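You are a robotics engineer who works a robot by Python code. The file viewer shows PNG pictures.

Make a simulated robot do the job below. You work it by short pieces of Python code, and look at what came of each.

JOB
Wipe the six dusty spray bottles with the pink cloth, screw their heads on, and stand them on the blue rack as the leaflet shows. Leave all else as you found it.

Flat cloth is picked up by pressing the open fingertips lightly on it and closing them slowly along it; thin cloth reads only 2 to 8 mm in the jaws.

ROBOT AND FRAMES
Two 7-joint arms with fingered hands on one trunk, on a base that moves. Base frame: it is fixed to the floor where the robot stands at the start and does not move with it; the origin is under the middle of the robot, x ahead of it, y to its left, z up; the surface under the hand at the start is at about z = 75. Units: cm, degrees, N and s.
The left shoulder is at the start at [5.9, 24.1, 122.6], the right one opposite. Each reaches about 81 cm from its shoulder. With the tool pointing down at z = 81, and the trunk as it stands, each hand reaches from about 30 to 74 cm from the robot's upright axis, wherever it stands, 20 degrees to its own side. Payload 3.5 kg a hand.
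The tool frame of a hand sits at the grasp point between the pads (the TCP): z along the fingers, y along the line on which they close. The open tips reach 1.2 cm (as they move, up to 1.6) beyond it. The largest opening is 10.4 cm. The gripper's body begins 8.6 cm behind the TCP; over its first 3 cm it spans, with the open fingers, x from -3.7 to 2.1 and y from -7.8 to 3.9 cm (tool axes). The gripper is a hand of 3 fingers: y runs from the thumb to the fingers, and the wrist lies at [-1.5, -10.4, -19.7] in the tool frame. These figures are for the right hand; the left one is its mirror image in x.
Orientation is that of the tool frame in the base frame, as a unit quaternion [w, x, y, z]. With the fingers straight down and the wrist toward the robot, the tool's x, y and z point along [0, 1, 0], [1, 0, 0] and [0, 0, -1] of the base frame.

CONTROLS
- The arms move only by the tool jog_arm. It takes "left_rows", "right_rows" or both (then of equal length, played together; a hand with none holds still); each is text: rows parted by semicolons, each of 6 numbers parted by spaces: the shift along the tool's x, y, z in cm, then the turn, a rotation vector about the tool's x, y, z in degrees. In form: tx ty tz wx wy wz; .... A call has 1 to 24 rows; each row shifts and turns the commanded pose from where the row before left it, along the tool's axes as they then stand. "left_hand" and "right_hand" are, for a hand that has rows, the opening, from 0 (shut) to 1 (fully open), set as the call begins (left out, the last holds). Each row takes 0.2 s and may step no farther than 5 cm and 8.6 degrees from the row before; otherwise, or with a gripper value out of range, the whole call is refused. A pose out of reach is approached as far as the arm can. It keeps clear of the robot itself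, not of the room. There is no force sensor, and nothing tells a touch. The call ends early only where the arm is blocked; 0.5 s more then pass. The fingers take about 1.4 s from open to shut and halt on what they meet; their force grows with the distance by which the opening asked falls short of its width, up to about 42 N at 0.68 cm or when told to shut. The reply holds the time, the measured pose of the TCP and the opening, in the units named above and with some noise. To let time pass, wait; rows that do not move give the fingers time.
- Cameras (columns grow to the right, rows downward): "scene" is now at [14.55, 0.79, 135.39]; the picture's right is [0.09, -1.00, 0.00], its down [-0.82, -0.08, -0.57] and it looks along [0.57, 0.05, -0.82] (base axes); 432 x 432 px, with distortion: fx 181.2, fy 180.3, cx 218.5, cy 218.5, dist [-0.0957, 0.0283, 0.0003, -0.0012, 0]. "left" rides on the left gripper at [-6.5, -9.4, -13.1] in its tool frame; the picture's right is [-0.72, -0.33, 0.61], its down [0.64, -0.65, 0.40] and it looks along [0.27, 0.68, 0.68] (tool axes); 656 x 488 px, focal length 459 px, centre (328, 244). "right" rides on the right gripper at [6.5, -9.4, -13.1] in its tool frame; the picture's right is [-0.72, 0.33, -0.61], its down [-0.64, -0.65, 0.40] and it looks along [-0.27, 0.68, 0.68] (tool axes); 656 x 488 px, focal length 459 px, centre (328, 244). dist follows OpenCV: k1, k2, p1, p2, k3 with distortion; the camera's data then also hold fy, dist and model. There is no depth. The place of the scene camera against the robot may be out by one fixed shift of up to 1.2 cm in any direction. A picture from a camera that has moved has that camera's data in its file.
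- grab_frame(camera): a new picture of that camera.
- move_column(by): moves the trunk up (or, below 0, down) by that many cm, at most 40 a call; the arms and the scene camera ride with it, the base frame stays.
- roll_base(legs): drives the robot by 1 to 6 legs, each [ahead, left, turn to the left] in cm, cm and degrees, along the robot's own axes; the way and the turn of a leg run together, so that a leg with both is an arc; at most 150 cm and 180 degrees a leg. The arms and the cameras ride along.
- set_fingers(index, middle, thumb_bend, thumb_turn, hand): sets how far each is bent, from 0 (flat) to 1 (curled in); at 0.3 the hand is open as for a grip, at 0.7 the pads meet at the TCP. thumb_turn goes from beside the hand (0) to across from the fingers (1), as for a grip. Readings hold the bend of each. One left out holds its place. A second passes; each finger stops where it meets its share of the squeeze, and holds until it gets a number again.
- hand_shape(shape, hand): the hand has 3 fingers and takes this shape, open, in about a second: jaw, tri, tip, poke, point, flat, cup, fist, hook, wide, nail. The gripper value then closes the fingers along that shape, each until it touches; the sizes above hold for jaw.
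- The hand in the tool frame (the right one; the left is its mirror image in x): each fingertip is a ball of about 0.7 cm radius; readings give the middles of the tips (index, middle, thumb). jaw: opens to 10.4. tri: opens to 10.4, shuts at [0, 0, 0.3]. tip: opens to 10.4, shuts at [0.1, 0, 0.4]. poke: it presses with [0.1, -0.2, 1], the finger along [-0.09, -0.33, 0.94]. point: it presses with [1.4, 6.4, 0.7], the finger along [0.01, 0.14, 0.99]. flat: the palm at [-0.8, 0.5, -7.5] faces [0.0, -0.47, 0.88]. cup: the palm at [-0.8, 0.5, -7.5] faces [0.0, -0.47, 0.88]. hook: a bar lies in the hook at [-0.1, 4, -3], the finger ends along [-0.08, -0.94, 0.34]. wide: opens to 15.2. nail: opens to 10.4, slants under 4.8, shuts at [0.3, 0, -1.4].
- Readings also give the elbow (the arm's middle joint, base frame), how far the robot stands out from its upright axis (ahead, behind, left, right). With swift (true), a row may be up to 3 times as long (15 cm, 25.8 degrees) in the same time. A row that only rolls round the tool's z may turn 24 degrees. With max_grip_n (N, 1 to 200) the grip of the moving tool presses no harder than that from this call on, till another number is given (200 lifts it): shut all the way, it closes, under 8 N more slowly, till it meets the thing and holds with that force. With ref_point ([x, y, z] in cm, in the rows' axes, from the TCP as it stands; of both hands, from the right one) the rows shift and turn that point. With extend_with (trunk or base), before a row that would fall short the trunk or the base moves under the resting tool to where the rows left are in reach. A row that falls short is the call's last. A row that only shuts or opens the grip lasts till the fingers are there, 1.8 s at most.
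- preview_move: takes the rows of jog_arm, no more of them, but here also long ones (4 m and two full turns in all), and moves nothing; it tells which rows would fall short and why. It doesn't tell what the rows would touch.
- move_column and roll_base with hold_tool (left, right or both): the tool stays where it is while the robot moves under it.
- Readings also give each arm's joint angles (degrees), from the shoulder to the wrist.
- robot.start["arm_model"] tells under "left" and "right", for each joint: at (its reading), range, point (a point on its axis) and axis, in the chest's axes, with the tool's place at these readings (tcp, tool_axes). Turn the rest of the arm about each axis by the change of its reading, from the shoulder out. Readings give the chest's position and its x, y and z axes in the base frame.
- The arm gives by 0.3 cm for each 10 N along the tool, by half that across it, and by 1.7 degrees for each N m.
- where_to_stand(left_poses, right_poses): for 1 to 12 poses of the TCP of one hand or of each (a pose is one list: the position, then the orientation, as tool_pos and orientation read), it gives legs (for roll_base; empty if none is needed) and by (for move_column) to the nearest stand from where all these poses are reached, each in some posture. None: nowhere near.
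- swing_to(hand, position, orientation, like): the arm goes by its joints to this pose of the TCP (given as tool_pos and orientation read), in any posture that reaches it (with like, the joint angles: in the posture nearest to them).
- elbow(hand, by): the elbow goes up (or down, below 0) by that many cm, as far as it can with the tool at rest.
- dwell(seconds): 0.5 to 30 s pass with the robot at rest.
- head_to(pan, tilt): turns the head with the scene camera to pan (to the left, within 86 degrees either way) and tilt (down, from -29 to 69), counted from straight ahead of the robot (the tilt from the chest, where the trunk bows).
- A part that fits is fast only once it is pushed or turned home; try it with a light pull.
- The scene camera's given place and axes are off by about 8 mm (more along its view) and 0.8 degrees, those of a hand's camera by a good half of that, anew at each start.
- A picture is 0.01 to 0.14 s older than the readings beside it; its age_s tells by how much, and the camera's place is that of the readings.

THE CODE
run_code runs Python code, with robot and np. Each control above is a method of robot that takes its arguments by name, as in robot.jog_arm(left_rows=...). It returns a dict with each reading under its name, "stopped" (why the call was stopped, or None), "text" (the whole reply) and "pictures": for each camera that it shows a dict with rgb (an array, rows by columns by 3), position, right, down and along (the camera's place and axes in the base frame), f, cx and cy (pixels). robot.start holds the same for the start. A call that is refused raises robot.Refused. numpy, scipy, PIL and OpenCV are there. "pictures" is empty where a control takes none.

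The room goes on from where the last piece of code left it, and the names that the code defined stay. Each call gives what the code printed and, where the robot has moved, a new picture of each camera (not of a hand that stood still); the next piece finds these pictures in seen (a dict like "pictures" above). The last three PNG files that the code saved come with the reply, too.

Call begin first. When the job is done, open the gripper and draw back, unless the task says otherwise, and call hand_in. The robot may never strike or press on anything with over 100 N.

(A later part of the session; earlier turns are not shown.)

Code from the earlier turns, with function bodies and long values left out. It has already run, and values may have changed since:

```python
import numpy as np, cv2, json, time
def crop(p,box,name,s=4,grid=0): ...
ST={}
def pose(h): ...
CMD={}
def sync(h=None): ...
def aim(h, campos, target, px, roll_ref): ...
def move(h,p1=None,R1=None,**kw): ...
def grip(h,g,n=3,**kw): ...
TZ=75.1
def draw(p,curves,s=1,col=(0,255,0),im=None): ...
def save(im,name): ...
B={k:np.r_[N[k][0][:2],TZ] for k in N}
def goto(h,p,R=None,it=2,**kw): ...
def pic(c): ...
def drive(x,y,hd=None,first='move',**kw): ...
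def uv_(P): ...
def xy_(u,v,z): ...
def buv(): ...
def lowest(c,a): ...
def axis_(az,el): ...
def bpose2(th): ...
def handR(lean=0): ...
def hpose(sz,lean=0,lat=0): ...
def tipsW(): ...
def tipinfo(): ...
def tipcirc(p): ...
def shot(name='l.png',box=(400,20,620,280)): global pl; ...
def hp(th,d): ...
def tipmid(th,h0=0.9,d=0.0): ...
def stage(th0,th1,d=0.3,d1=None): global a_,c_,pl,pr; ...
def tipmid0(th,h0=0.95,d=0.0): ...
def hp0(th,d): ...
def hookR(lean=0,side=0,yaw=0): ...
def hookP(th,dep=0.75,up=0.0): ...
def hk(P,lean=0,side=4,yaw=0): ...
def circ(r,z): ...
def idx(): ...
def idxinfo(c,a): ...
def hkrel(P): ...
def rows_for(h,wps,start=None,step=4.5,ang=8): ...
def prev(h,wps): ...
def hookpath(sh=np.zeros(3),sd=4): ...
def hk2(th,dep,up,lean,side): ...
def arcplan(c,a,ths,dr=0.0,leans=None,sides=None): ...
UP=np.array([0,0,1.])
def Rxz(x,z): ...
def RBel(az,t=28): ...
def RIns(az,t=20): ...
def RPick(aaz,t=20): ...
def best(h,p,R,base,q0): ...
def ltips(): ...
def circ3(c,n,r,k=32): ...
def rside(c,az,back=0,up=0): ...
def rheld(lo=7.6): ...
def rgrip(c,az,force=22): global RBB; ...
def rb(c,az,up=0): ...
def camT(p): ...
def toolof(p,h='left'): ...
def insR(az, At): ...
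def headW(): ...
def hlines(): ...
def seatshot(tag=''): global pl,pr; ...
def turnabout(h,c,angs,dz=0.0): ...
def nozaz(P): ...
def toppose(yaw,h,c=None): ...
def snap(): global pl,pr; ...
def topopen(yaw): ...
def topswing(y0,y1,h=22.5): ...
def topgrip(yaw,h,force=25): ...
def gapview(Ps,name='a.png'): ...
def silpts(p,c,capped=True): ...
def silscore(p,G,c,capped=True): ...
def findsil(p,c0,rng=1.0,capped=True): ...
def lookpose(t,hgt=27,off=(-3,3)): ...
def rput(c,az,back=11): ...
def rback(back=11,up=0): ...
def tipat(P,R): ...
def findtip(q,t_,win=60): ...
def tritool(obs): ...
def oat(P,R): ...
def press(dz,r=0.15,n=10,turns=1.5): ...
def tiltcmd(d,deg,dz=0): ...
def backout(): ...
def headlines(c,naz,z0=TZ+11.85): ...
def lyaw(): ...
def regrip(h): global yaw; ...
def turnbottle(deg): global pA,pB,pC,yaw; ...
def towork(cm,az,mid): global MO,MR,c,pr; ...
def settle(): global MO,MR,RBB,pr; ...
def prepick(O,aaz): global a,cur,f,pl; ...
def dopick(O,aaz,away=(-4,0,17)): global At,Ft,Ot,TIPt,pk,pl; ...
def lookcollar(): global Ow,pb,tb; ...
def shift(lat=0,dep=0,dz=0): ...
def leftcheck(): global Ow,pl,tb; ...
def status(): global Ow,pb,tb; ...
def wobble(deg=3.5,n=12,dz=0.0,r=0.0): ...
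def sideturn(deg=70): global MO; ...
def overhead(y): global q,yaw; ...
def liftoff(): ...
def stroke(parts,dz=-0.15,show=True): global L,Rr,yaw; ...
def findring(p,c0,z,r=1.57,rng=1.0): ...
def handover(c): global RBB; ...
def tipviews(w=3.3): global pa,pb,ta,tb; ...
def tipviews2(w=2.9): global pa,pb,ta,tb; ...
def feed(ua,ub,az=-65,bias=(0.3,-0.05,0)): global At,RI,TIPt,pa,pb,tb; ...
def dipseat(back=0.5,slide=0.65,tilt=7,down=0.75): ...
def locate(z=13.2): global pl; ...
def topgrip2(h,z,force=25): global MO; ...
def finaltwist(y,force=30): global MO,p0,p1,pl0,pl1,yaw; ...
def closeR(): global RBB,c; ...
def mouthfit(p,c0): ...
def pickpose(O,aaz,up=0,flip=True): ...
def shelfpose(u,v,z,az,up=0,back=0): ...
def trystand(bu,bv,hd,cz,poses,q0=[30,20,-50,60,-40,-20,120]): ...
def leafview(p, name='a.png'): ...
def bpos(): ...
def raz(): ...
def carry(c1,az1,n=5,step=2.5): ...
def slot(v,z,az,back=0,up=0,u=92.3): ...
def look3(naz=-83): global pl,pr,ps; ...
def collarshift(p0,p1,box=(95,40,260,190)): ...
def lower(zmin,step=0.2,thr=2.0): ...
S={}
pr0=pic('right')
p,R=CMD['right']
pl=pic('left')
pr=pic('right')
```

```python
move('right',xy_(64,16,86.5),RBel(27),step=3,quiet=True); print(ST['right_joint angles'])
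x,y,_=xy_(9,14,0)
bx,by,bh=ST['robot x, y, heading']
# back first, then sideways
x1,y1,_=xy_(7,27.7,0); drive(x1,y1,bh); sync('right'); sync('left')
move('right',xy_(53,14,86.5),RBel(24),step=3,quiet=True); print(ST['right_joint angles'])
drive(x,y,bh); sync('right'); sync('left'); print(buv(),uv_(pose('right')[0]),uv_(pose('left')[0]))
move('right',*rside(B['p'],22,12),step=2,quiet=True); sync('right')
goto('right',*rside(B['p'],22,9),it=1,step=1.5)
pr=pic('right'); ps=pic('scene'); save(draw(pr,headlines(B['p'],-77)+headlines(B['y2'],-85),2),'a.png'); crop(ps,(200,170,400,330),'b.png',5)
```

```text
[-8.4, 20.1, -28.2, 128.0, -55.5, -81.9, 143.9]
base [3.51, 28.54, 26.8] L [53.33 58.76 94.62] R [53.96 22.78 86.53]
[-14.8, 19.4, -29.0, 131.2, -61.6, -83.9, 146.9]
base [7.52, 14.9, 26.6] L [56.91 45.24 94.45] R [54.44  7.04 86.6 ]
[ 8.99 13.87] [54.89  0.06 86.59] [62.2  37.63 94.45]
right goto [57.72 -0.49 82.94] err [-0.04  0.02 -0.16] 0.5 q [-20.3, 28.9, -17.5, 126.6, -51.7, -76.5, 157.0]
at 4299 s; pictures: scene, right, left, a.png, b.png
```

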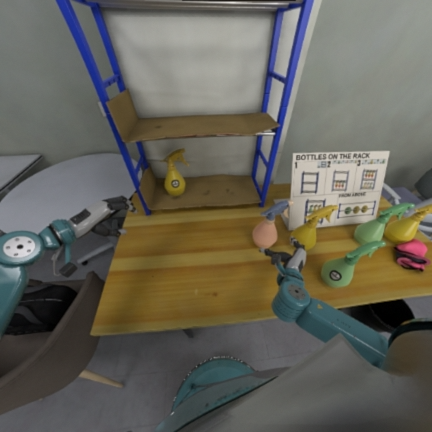

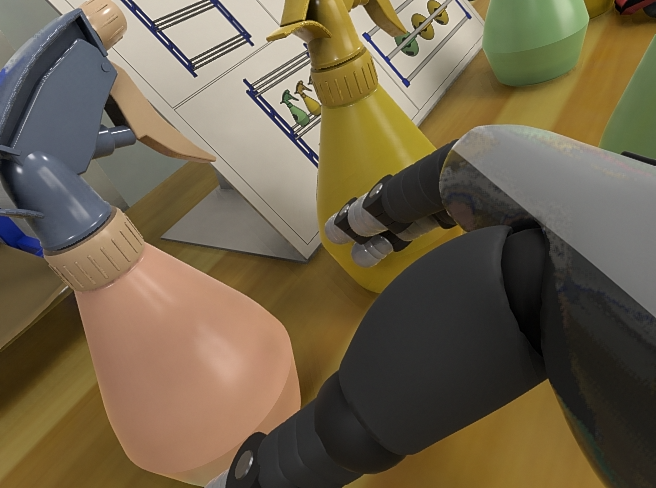

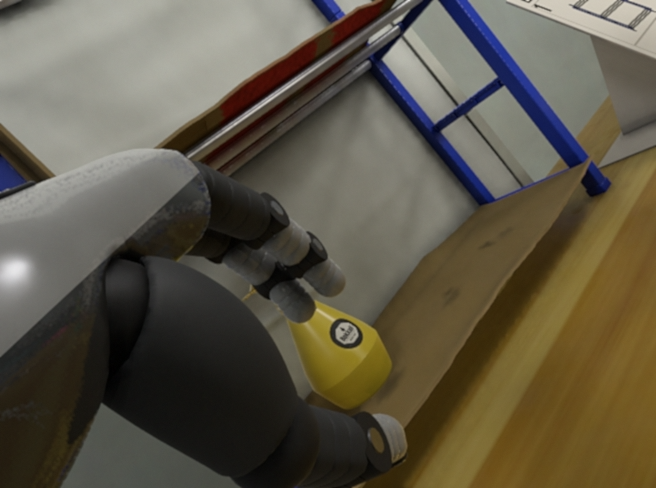

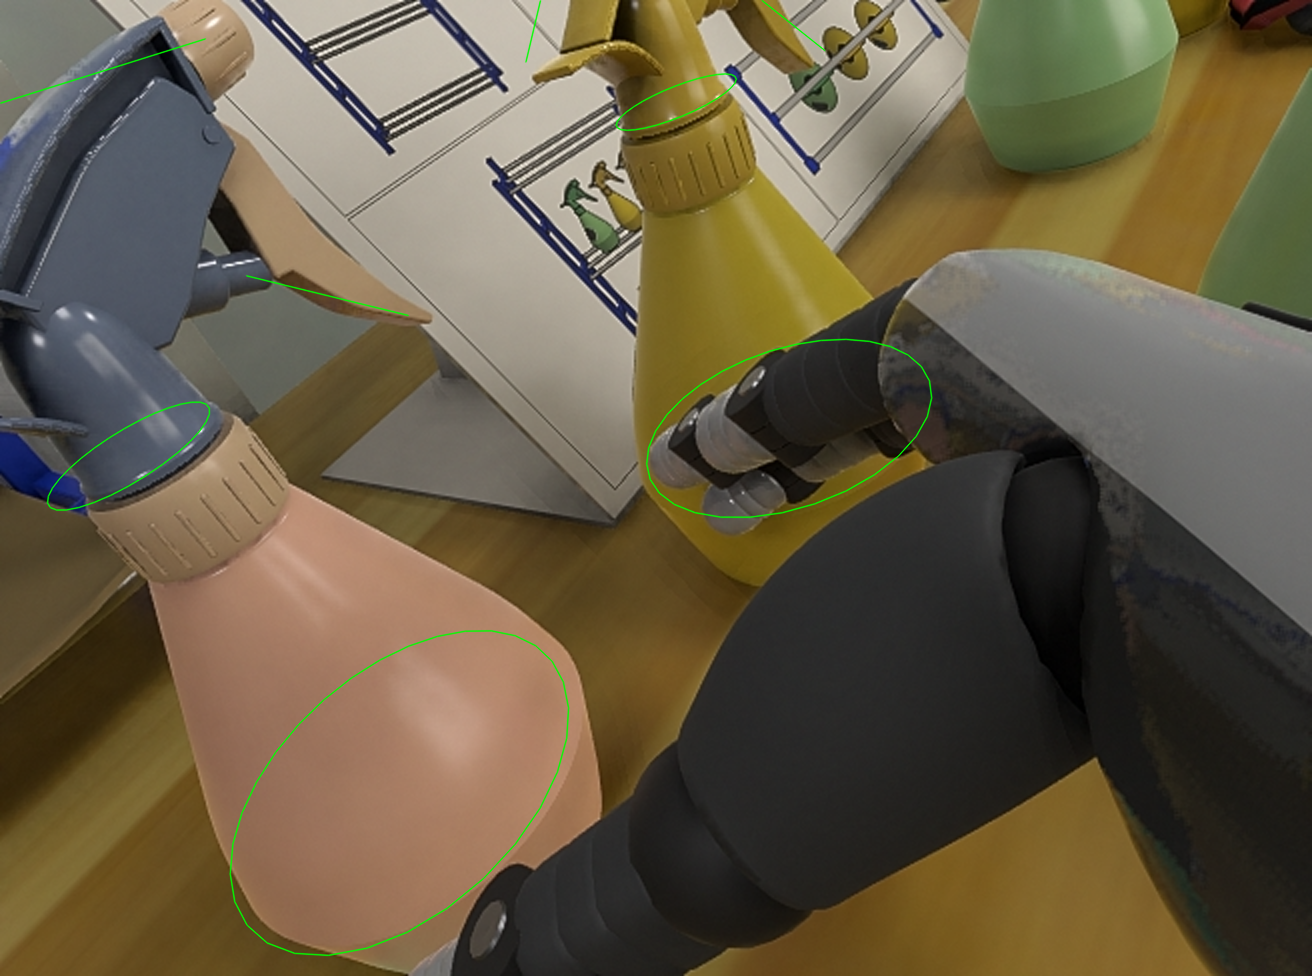

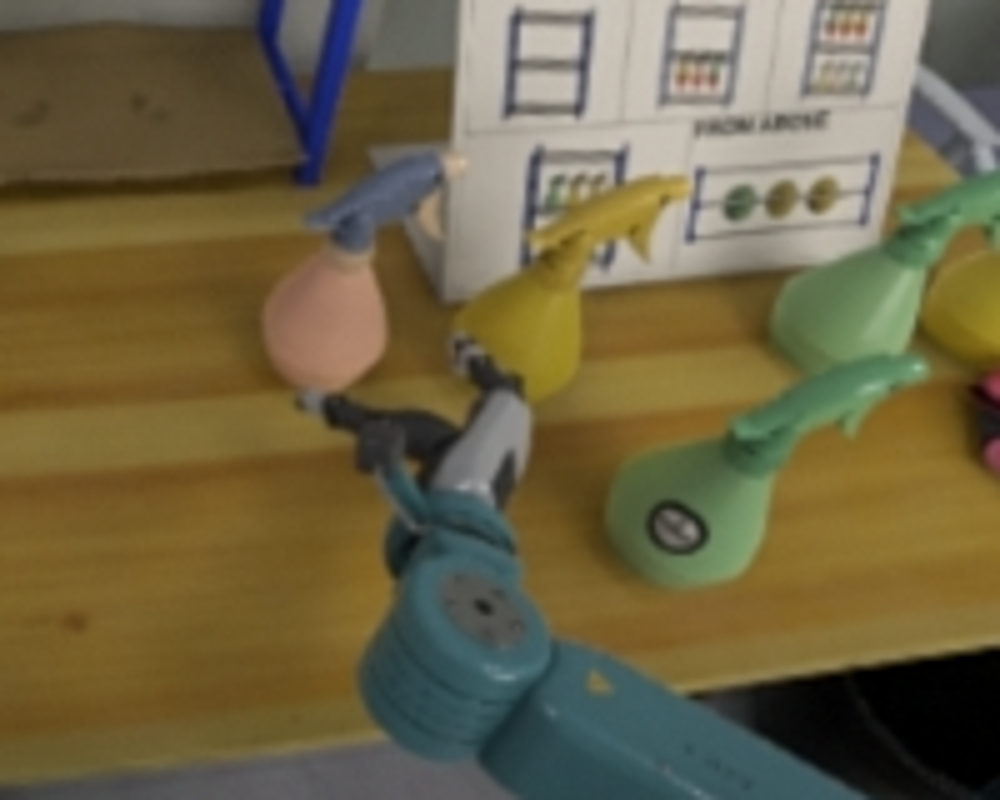

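```python
cP=B['p']+[-0.04,-0.25,0]
prb=pr
move('right',*rside(cP,22,4.5),step=1.2,quiet=True); sync('right')
pr=pic('right'); ps=pic('scene'); crop(ps,(230,190,350,300),'b.png',8)
save(draw(pr,headlines(cP,-77)+headlines(B['y2'],-85),2),'a.png'); print(ST['right_joint angles'])
```

```text
[-12.3, 27.5, -18.5, 117.1, -49.6, -73.5, 157.5]
at 4300 s; pictures: scene, right, b.png, a.png
```

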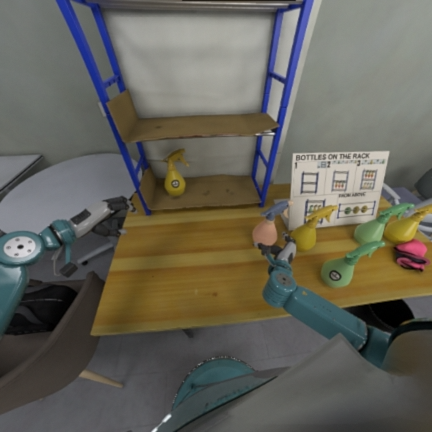

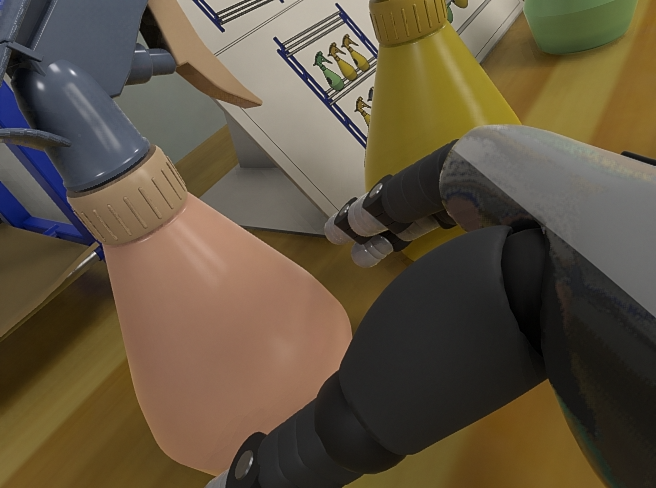

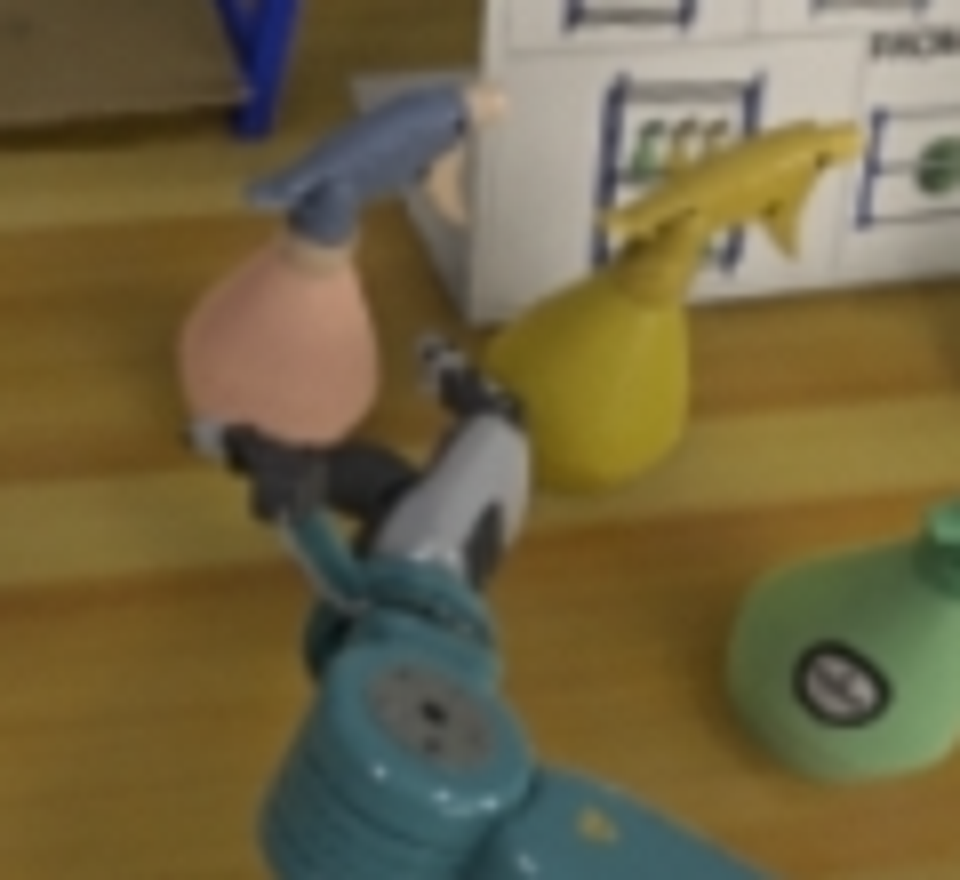

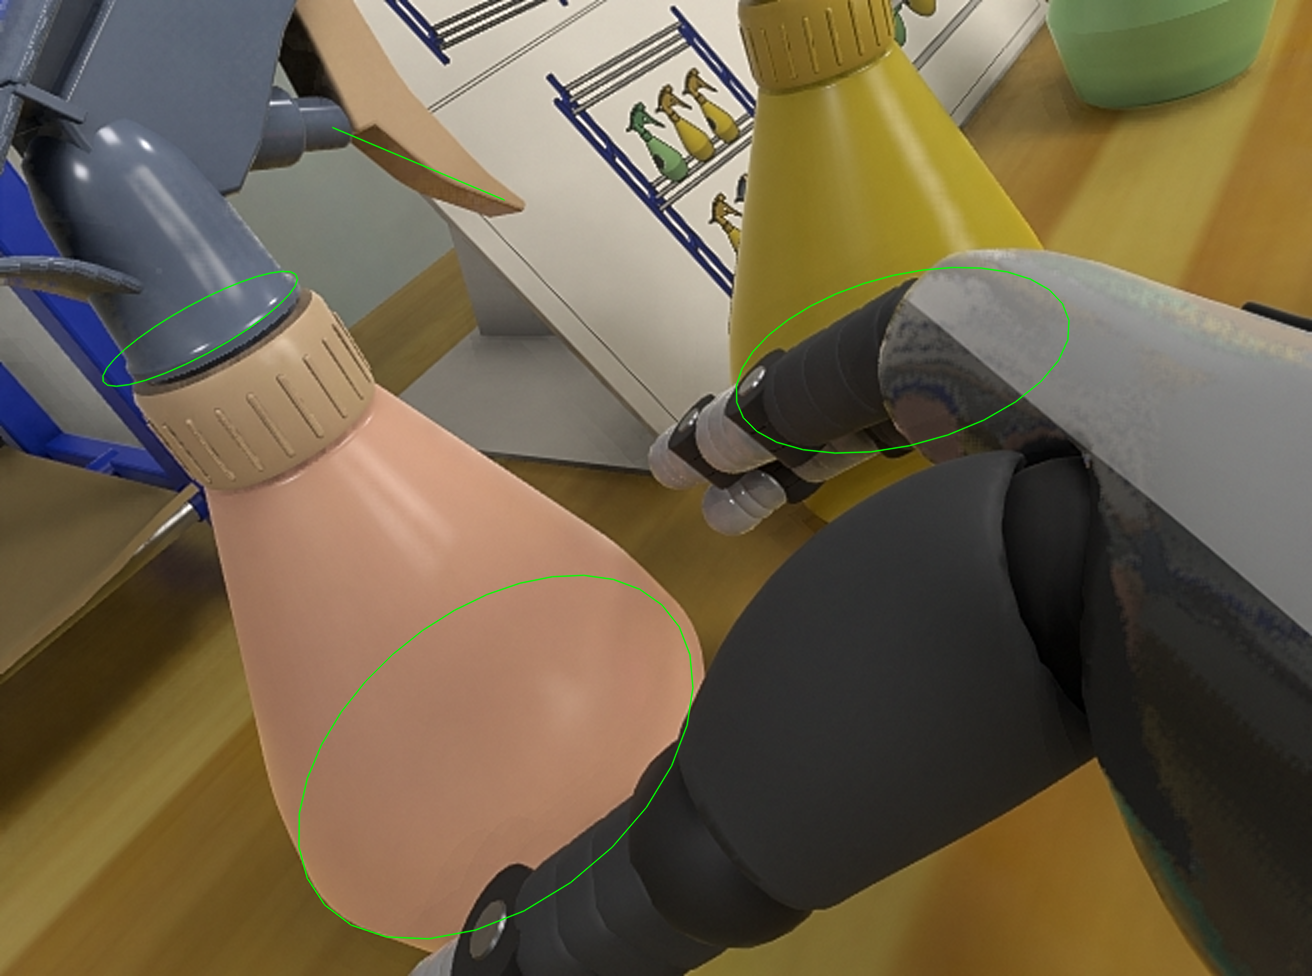

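```python
goto('right',*rside(cP,22,0.15),it=1,step=1.2); pa=pic('right')
grip('right',0.0,n=5,max_grip_n=22); rheld()
tp,tR=pose('right'); cP2=np.array([tp[0],tp[1],TZ]); RBB=(tR.T@(cP2-tp),tR.T@UP); pg=pic('right'); sync('right')
p,R=CMD['right']; move('right',p+[0,0,3],R,step=1,quiet=True); rheld()
ph=pic('right'); save(np.hstack([pa['rgb'],pg['rgb'],ph['rgb']]),'a.png'); print(RBB)
```

```text
right goto [64.91  2.05 78.98] err [-0.06 -0.12  0.04] 0.3 q [-5.9, 25.5, -18.8, 108.0, -49.5, -69.2, 158.5]
right gap 9.1 tips [[0.55, 5.07, 0.52], [-1.14, 4.44, 0.45], [0.18, -5.18, 0.37]] bend [0.35, 0.41, 0.34, 0.98]
(array([-3.48,  0.02,  1.83]), array([ 0.89, -0.  , -0.47]))
at 4306 s; pictures: scene, right, a.png
```

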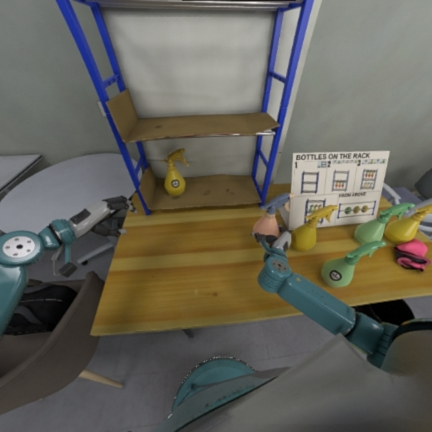

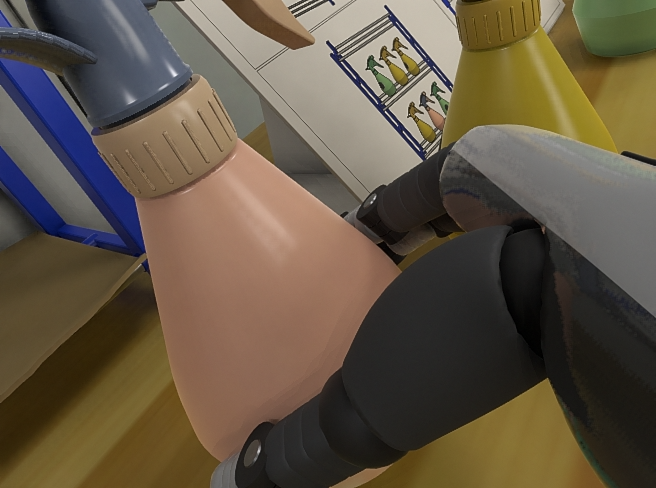

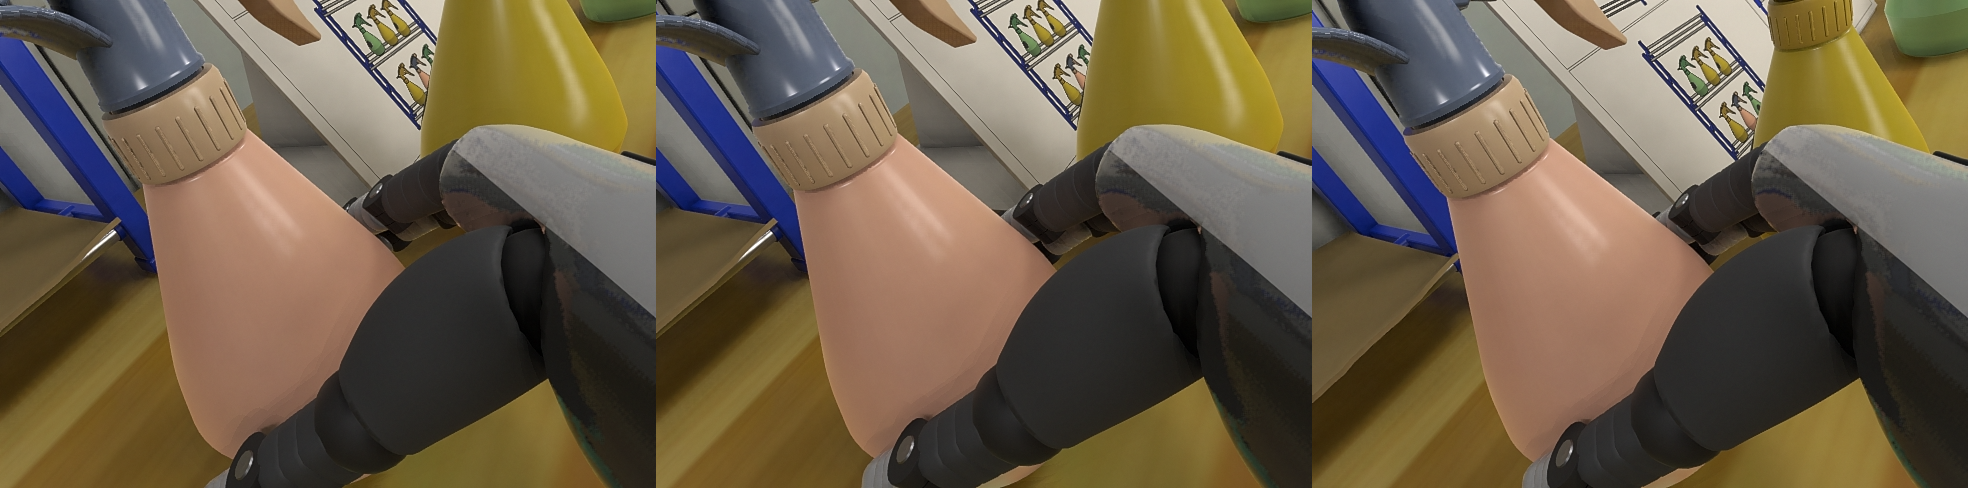

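```python
carry(xy_(63,4,80.5),22,n=3,step=2); carry(xy_(63,7,83.3),22,n=2,step=2); rheld()
x,y,_=xy_(15.5,17.5,0); drive(x,y,27); sync('right'); sync('left'); print(buv(),uv_(bpos()),uv_(pose('left')[0]))
def lwatch(cp,t,px=(490,200),ref=None):
    ref=pose('left')[1] if ref is None else ref
    pL,RL=aim('left',xy_(*cp),xy_(*t),px,ref); move('left',pL,RL,step=3,quiet=True); print('left at',uv_(pL),ST['left_joint angles'])
lwatch((52,46,99),(88,13,87))
carry(slot(15.4,80.2,21,17,3),21); rheld(); print(uv_(bpos()))
ph2=pic('right'); print(collarshift(ph,ph2))
look3(-78)
```

```text
base [13.01, 19.22, 27.2] L [62.67 49.9  94.45] R [67.67 19.83 87.2 ]
[15.36 17.41] [69.61 11.04 83.27] [68.51 41.54 94.45]
left at [68.1  41.   94.76] [40.0, 23.6, -29.3, 92.6, 81.1, -44.2, -41.9]
[75.84 11.31 83.09]
(array([10.7, -3.5]), 0.85)
at 4315 s; pictures: scene, right, left, a.png
```

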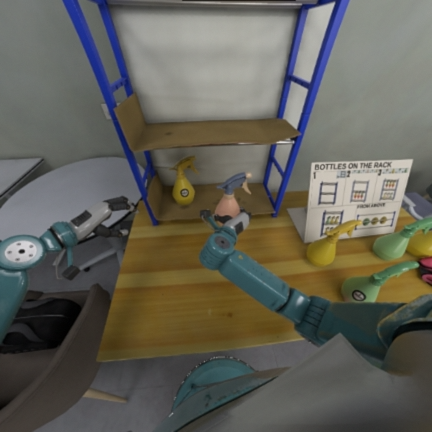

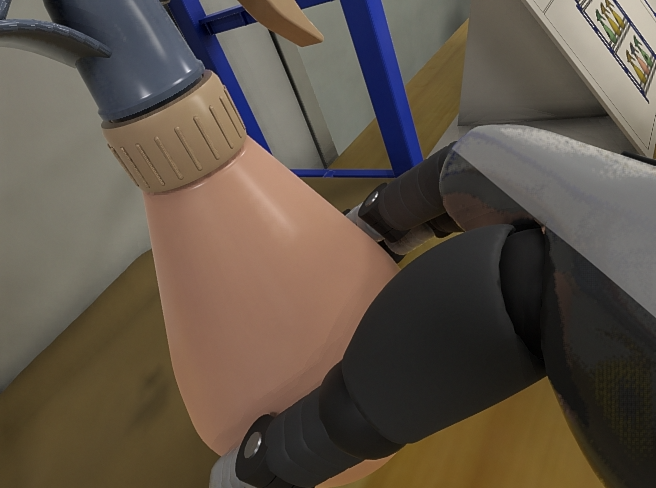

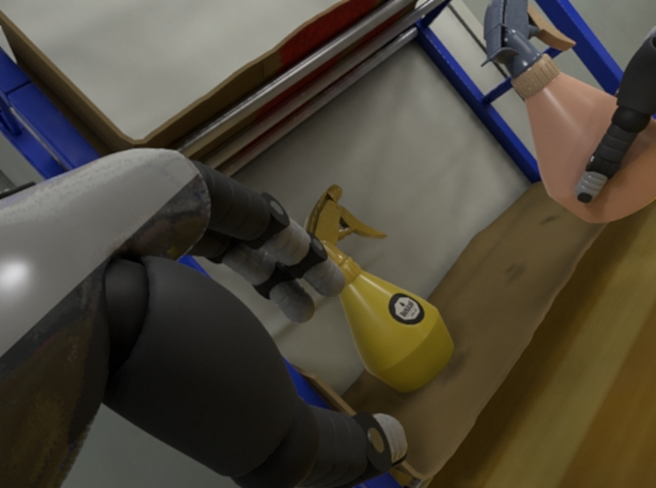

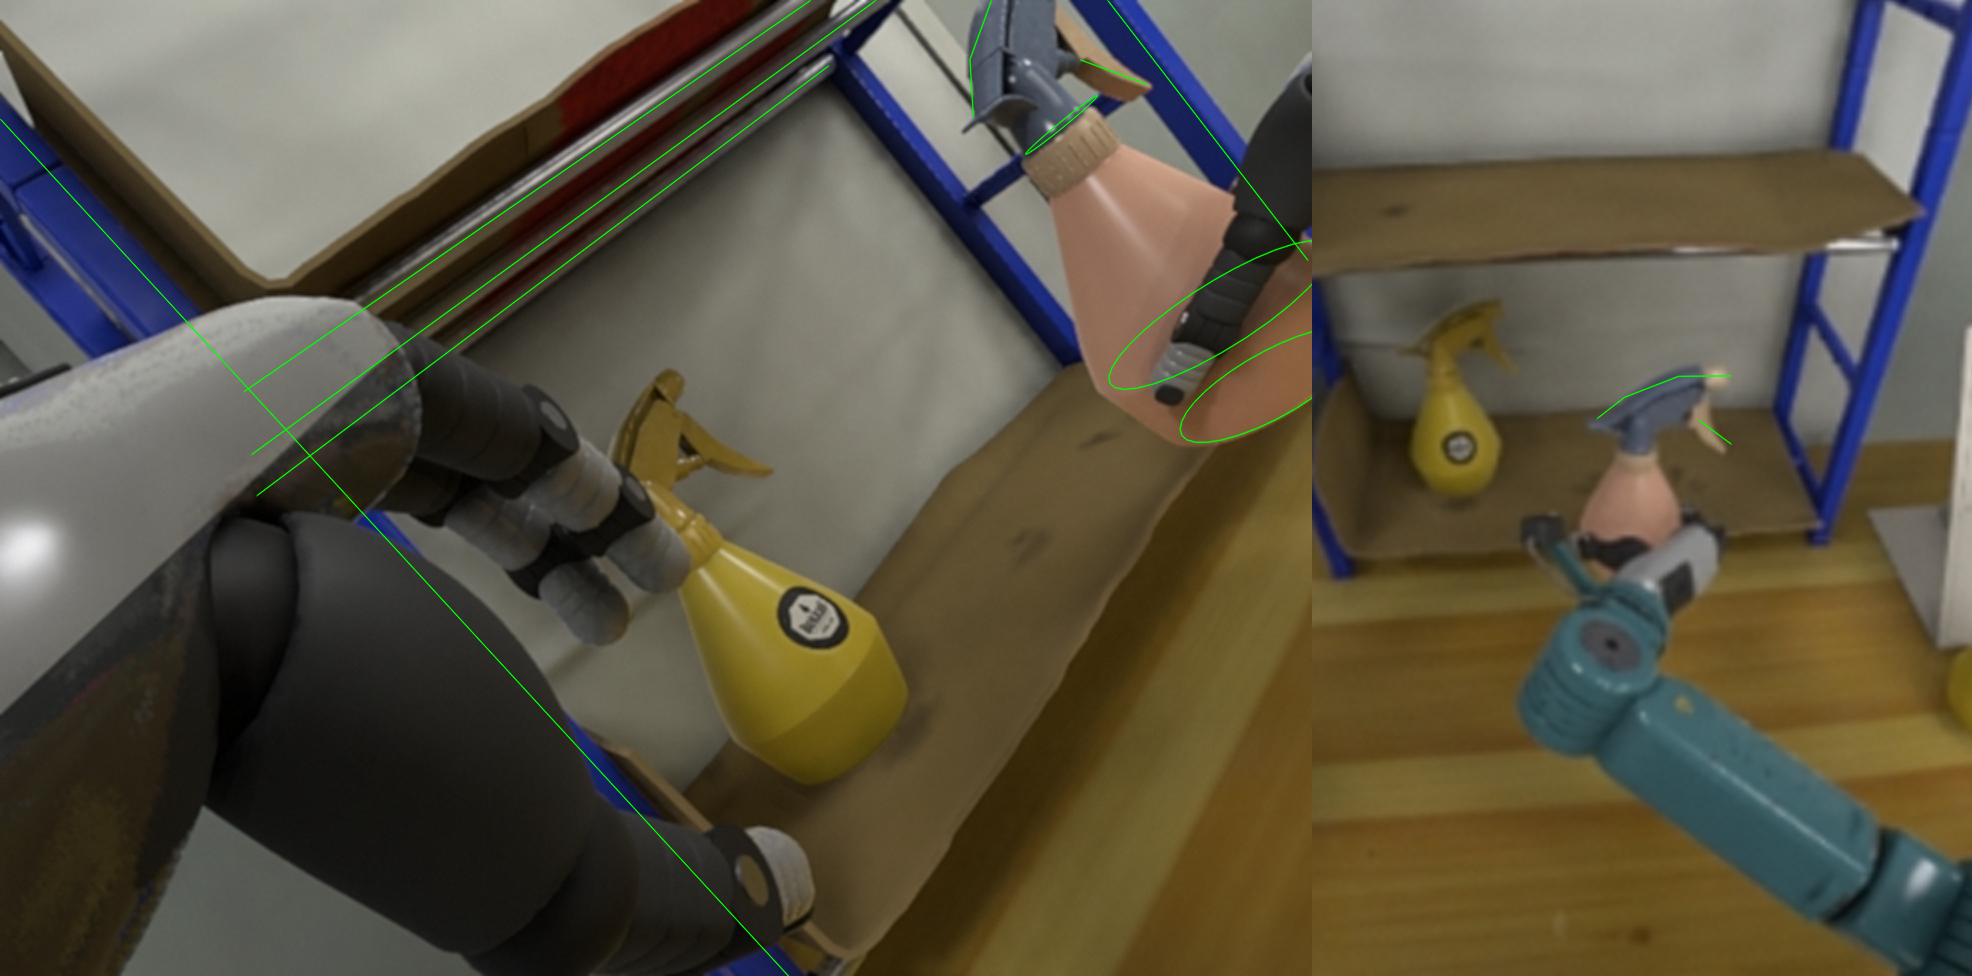

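```python
tg=slot(15.2,80.2,21,u=92.5)
carry(tg-axis_(21,0)*6+[0,0,2.6],21,step=1.5); carry(tg+[0,0,1.8],21,n=3,step=1.2); sync('right')
goto('right',*rb(tg,21,1.0),it=1,step=0.6); sync('right')
lower(79.5,thr=3)
look3(-78)
```

```text
right goto [89.84 26.95 85.18] err [0.01 0.1  0.05] 0.4 q [47.7, 2.3, -26.6, 50.6, -49.1, -65.7, 156.0]
81.05 [92.55 15.39 80.96] [-0.  0.] 1.0 9.29
80.85 [92.56 15.24 80.82] [-0.  0.] 1.0 9.29
80.65 [92.63 15.27 80.67] [-0.  0.] 1.0 9.29
80.45 [92.71 15.3  80.49] [-0.  0.] 1.0 9.29
80.25 [92.6  15.17 80.19] [-0.  0.] 1.0 9.29
80.05 [92.6  15.37 80.05] [-2.2 -0.8] 0.98 9.29
79.85 [92.51 15.34 79.86] [-4.7 -5.6] 0.95 9.29
at 4327 s; pictures: scene, right, a.png
```

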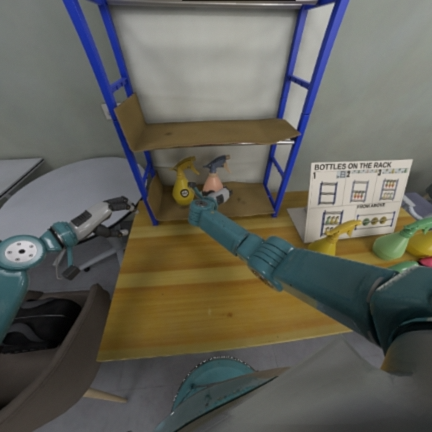

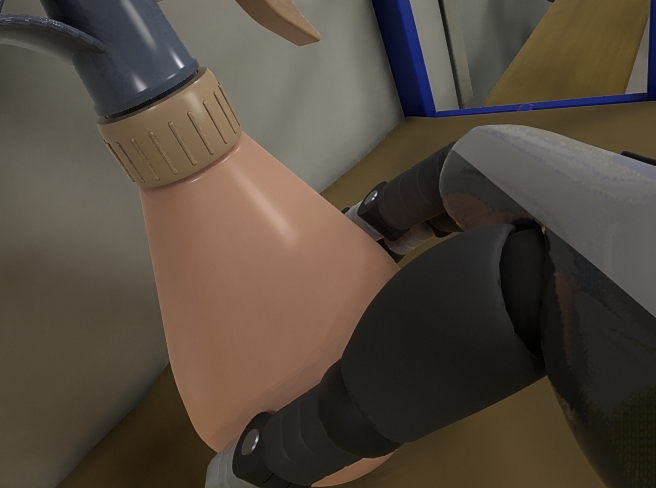

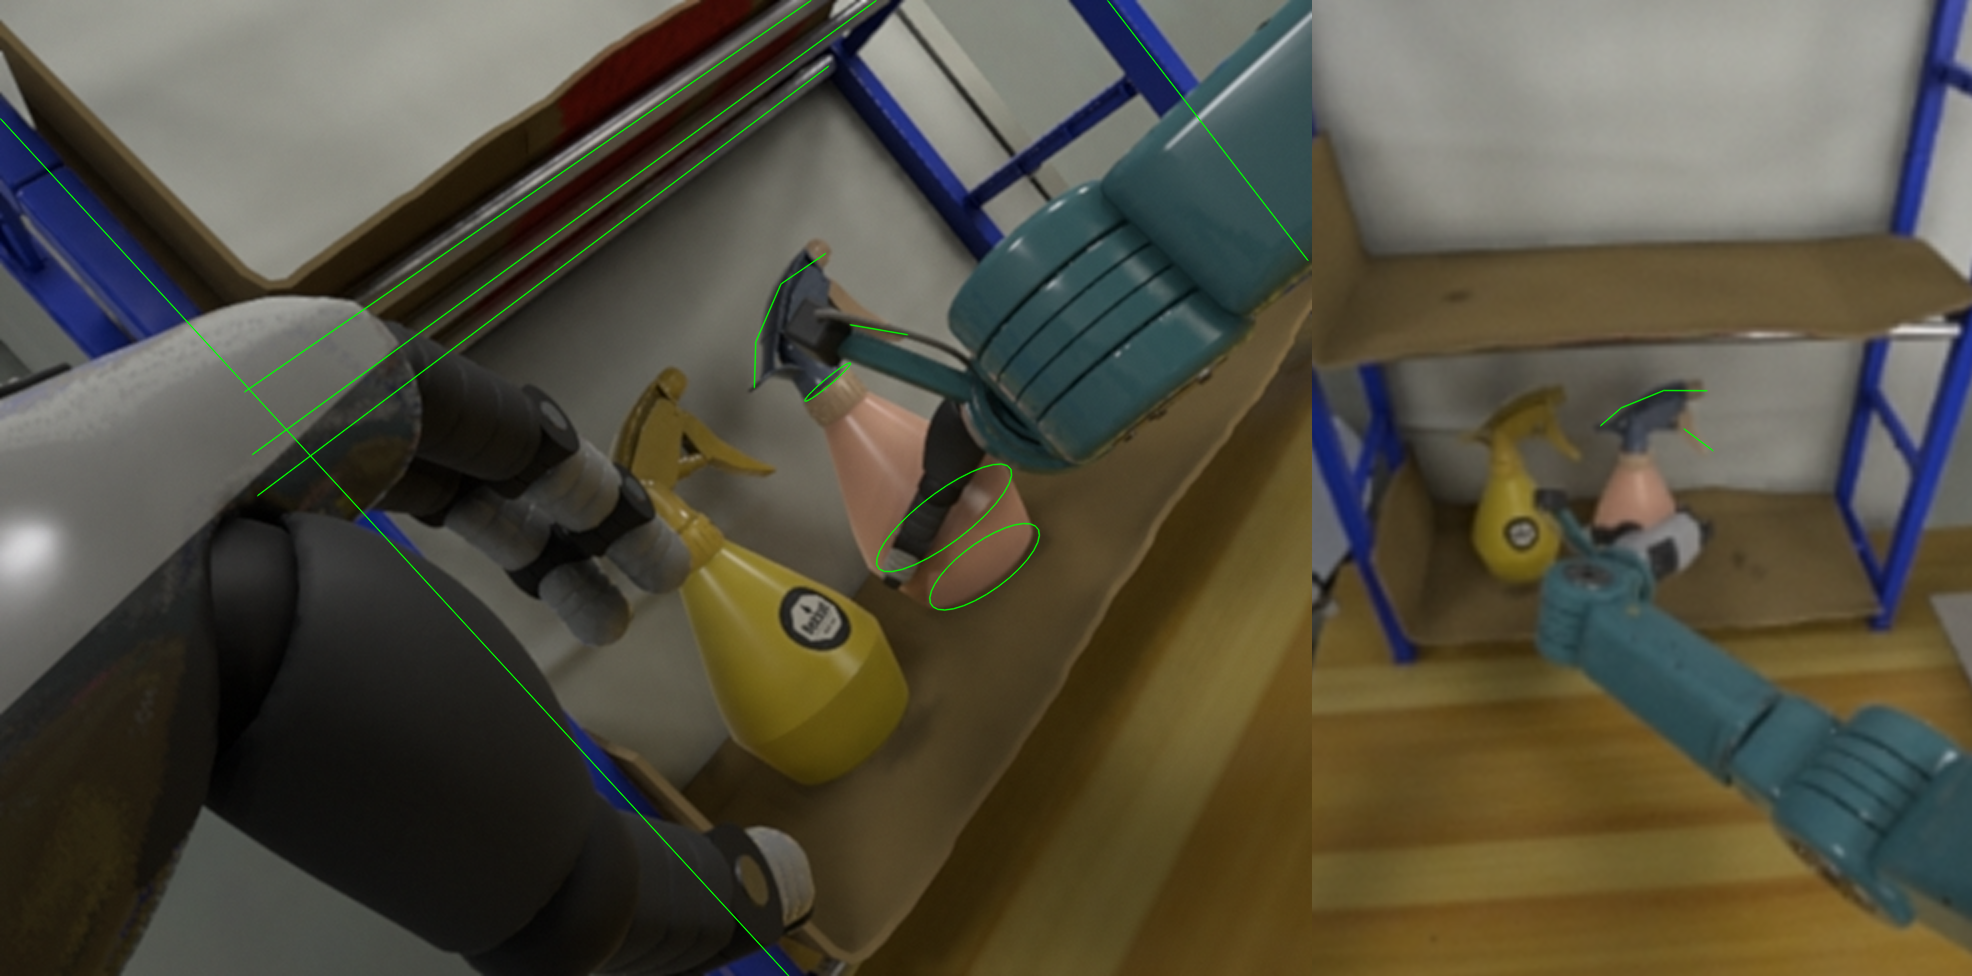

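```python
def release(name,az,back=9):
    global pl,pr,pr0,ps
    S[name]=bpos(); print(uv_(S[name]))
    grip('right',1.0,n=5); sync('right'); pr0=pic('right')
    p,R=CMD['right']; move('right',p-R[:,2]*6,R,step=1.2,quiet=True)
    p,R=CMD['right']; move('right',p-axis_(az,0)*back,R,step=2,quiet=True)
    pl=pic('left'); pr=pic('right'); crop(pl,(280,60,600,420),'a.png',3); save(np.hstack([pr0['rgb'],pr['rgb']]),'b.png')
release('p',21)
```

```text
[92.51 15.34 79.86]
right gap 9.49 tips [[0.71, 5.31, 0.5], [-1.06, 5.25, 0.52], [0.11, -5.6, 0.28]] bend [0.34, 0.35, 0.33, 0.97]
at 4338 s; pictures: scene, right, a.png, b.png
```

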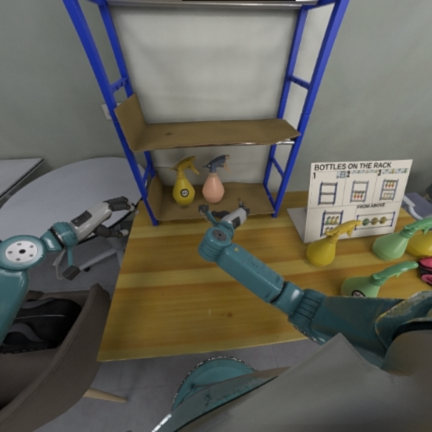

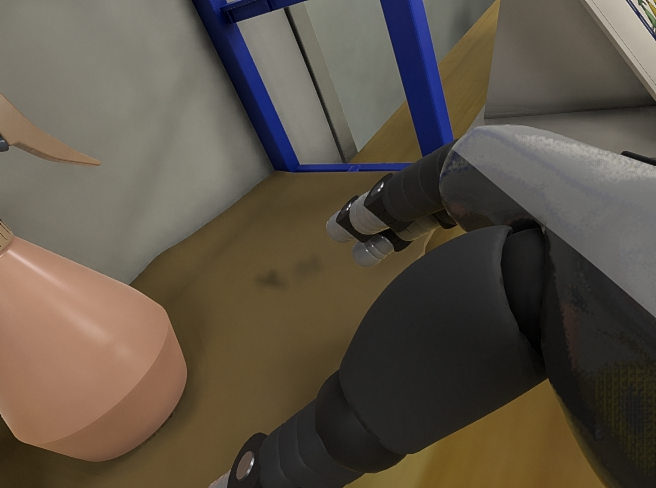

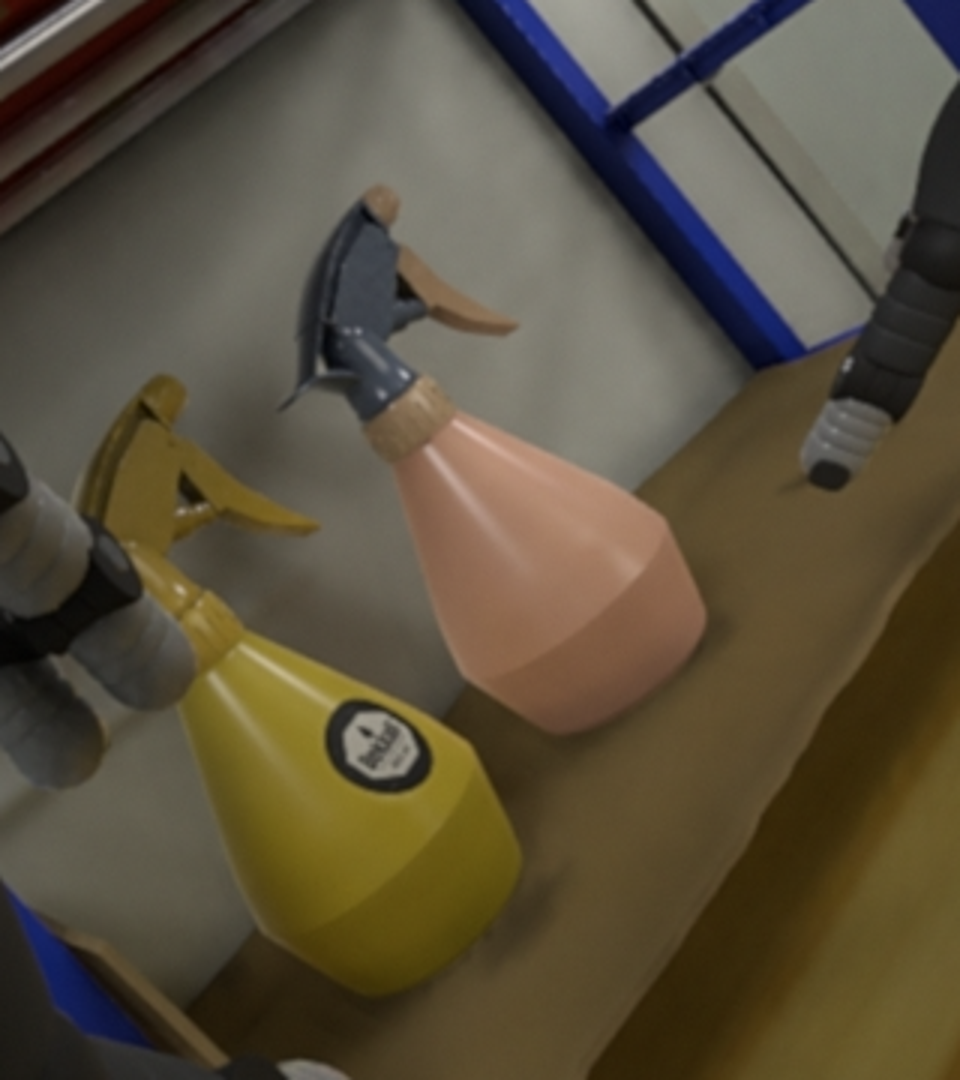

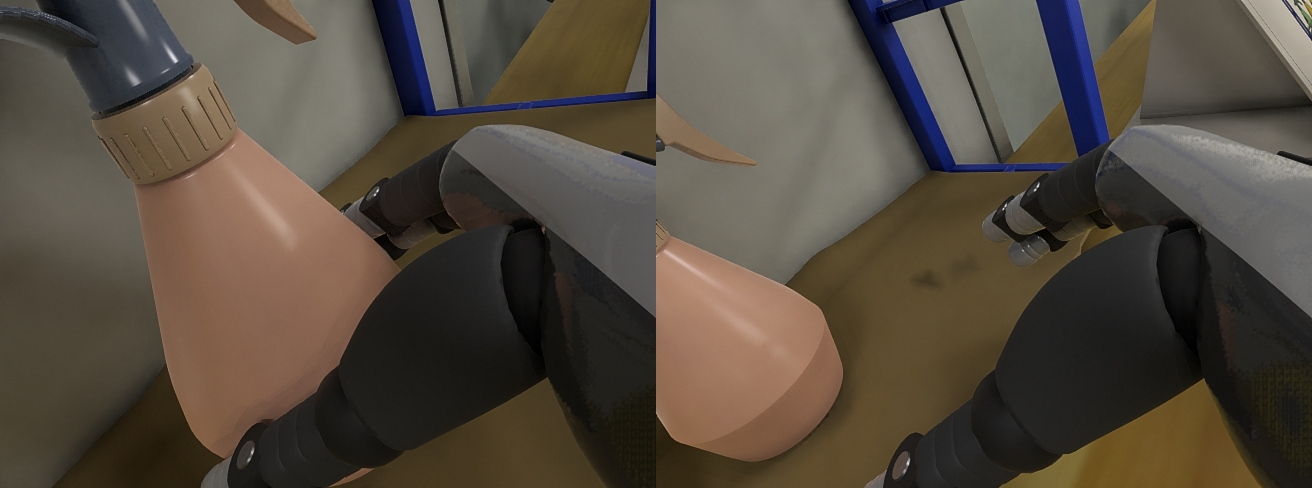

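```python
move('right',xy_(63,14,86.5),RBel(26),step=3,quiet=True); print(ST['right_joint angles'])
x1,y1,_=xy_(-7,17,0); drive(x1,y1,27); sync('right'); sync('left'); print(buv(),uv_(pose('right')[0]))
move('right',xy_(37.5,0,86),RBel(26),step=3,quiet=True); print(ST['right_joint angles'])
x1,y1,_=xy_(-7,-5,0); drive(x1,y1,27); sync('right'); sync('left'); print(buv(),uv_(pose('right')[0]),uv_(pose('left')[0]))
move('right',*rside(B['g2'],26,12),step=2,quiet=True); sync('right')
goto('right',*rside(B['g2'],26,9),it=1,step=1.5)
pr=pic('right'); save(draw(pr,headlines(B['g2'],-77),2),'a.png')
```

```text
[1.6, 10.8, -42.4, 119.1, -63.8, -92.6, 145.0]
base [-8.66, 16.35, 27.6] L [40.11 46.43 94.88] R [38.75 19.01 86.24]
[-6.51 17.32] [40.84 13.93 86.24]
[-19.6, 33.8, -30.5, 135.5, -56.6, -87.5, 156.6]
base [-6.22, -5.59, 27.0] L [42.74 23.89 94.86] R [ 39.38 -17.76  86.02]
[-6.88 -4.75] [ 36.81 -22.62  86.02] [45.43 18.27 94.86]
right goto [ 42.84 -23.31  82.91] err [ 0.01  0.12 -0.14] 0.6 q [-29.5, 29.5, -10.6, 128.6, -52.7, -66.8, 159.1]
at 4353 s; pictures: scene, right, left, a.png
```

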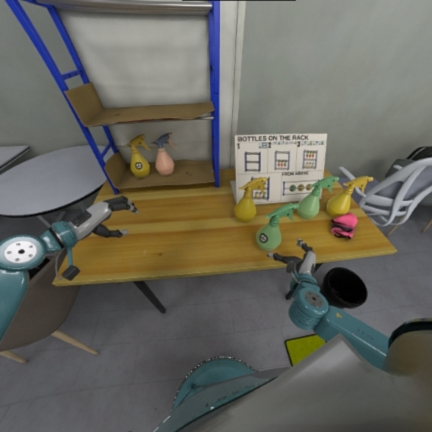

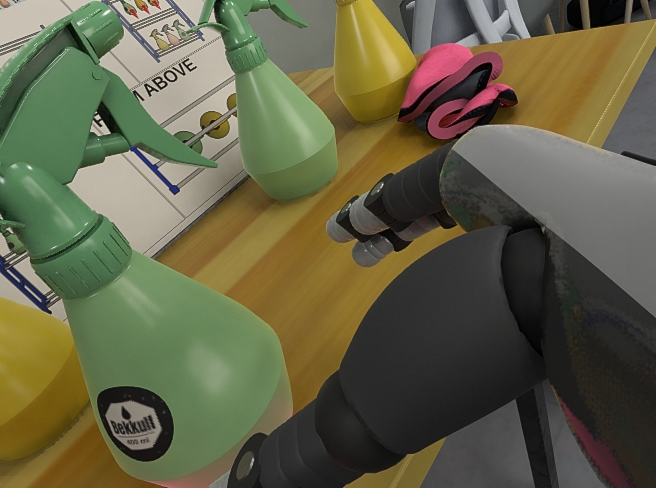

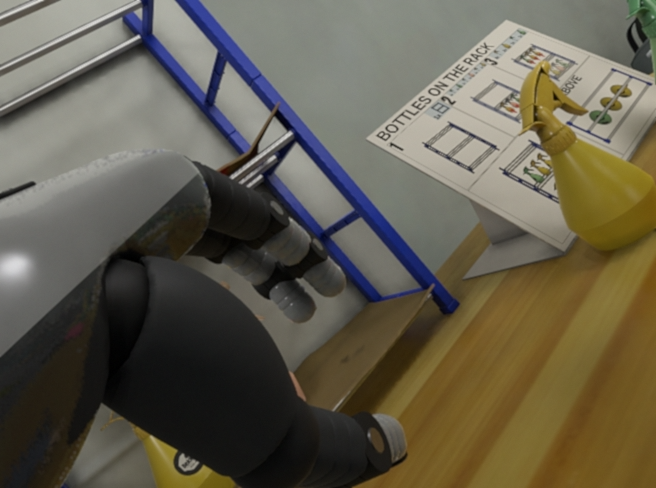

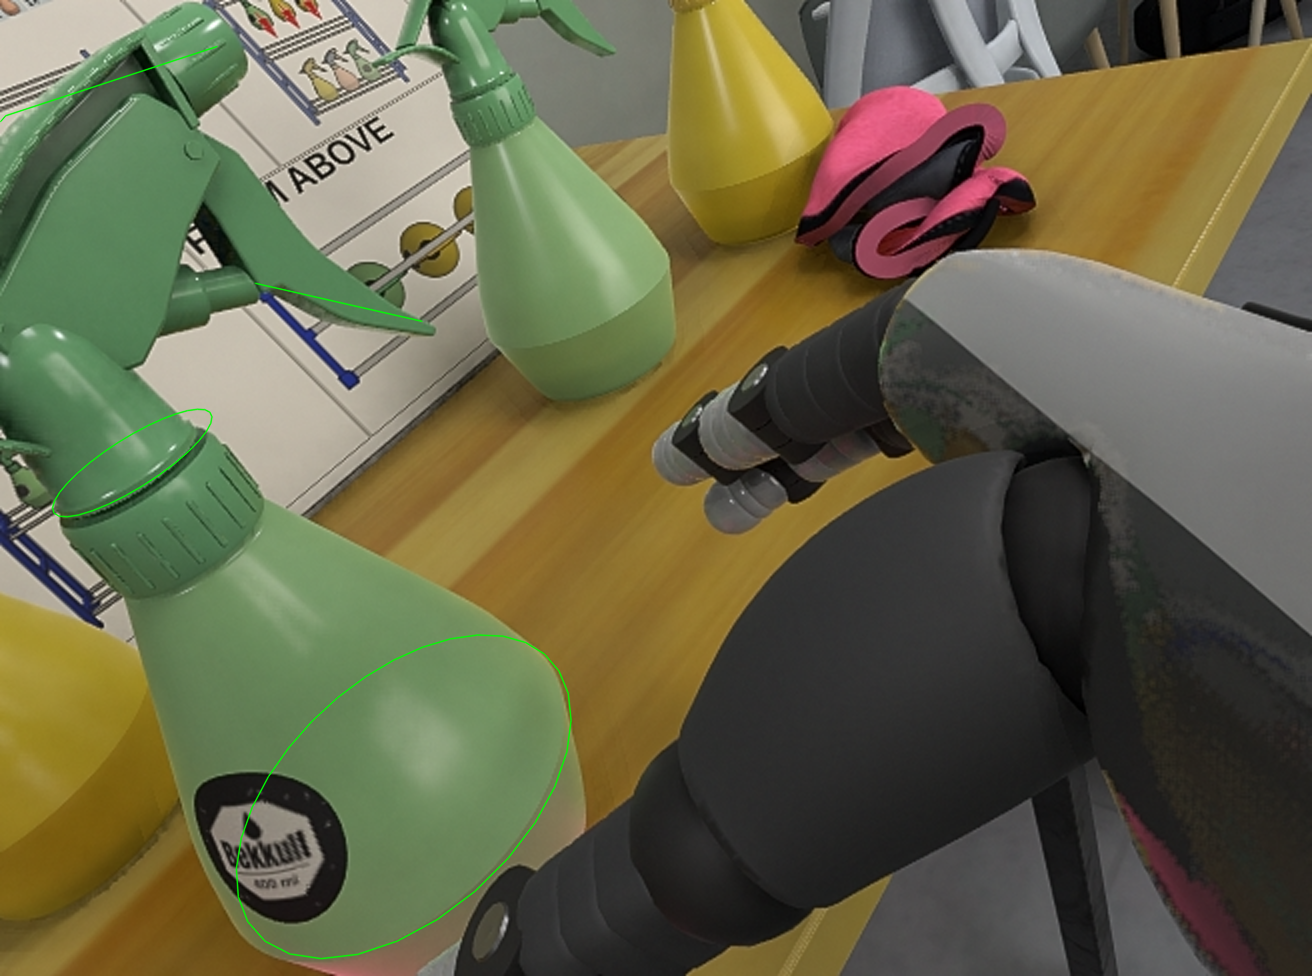

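```python
def pick(name,az,d=(0,0),back=0.2):
    global RBB,pa,pg,ph
    c=B[name]+[d[0],d[1],0]
    move('right',*rside(c,az,4.5),step=1.5,quiet=True); sync('right')
    goto('right',*rside(c,az,back),it=1,step=1.2); pa=pic('right')
    grip('right',0.0,n=5,max_grip_n=22); rheld()
    tp,tR=pose('right'); c2=np.array([tp[0],tp[1],TZ]); RBB=(tR.T@(c2-tp),tR.T@UP); pg=pic('right'); sync('right')
    p,R=CMD['right']; move('right',p+[0,0,3],R,step=1,quiet=True); rheld()
    ph=pic('right'); save(np.hstack([pa['rgb'],pg['rgb'],ph['rgb']]),'b.png'); print(RBB,collarshift(pg,ph))
pick('g2',26,back=0.1)
carry(xy_(47,-10,79),26,n=4); carry(xy_(47,-4,83.3),24,n=2); rheld(); print(ST['right_joint angles'])
```

```text
right goto [ 49.97 -20.18  78.82] err [ 0.07 -0.19 -0.05] 0.3 q [-13.0, 22.1, -10.8, 111.4, -50.6, -59.6, 154.1]
right gap 8.26 tips [[0.64, 4.92, 0.34], [-1.16, 4.85, 0.35], [0.0, -4.79, 0.26]] bend [0.38, 0.38, 0.4, 0.99]
(array([-3.28,  0.01,  1.74]), array([ 0.88, -0.  , -0.47])) (array([ 3.1, -0.5]), 0.94)
[12.8, -0.9, -35.8, 103.5, -63.7, -87.5, 141.5]
at 4364 s; pictures: scene, right, b.png
```

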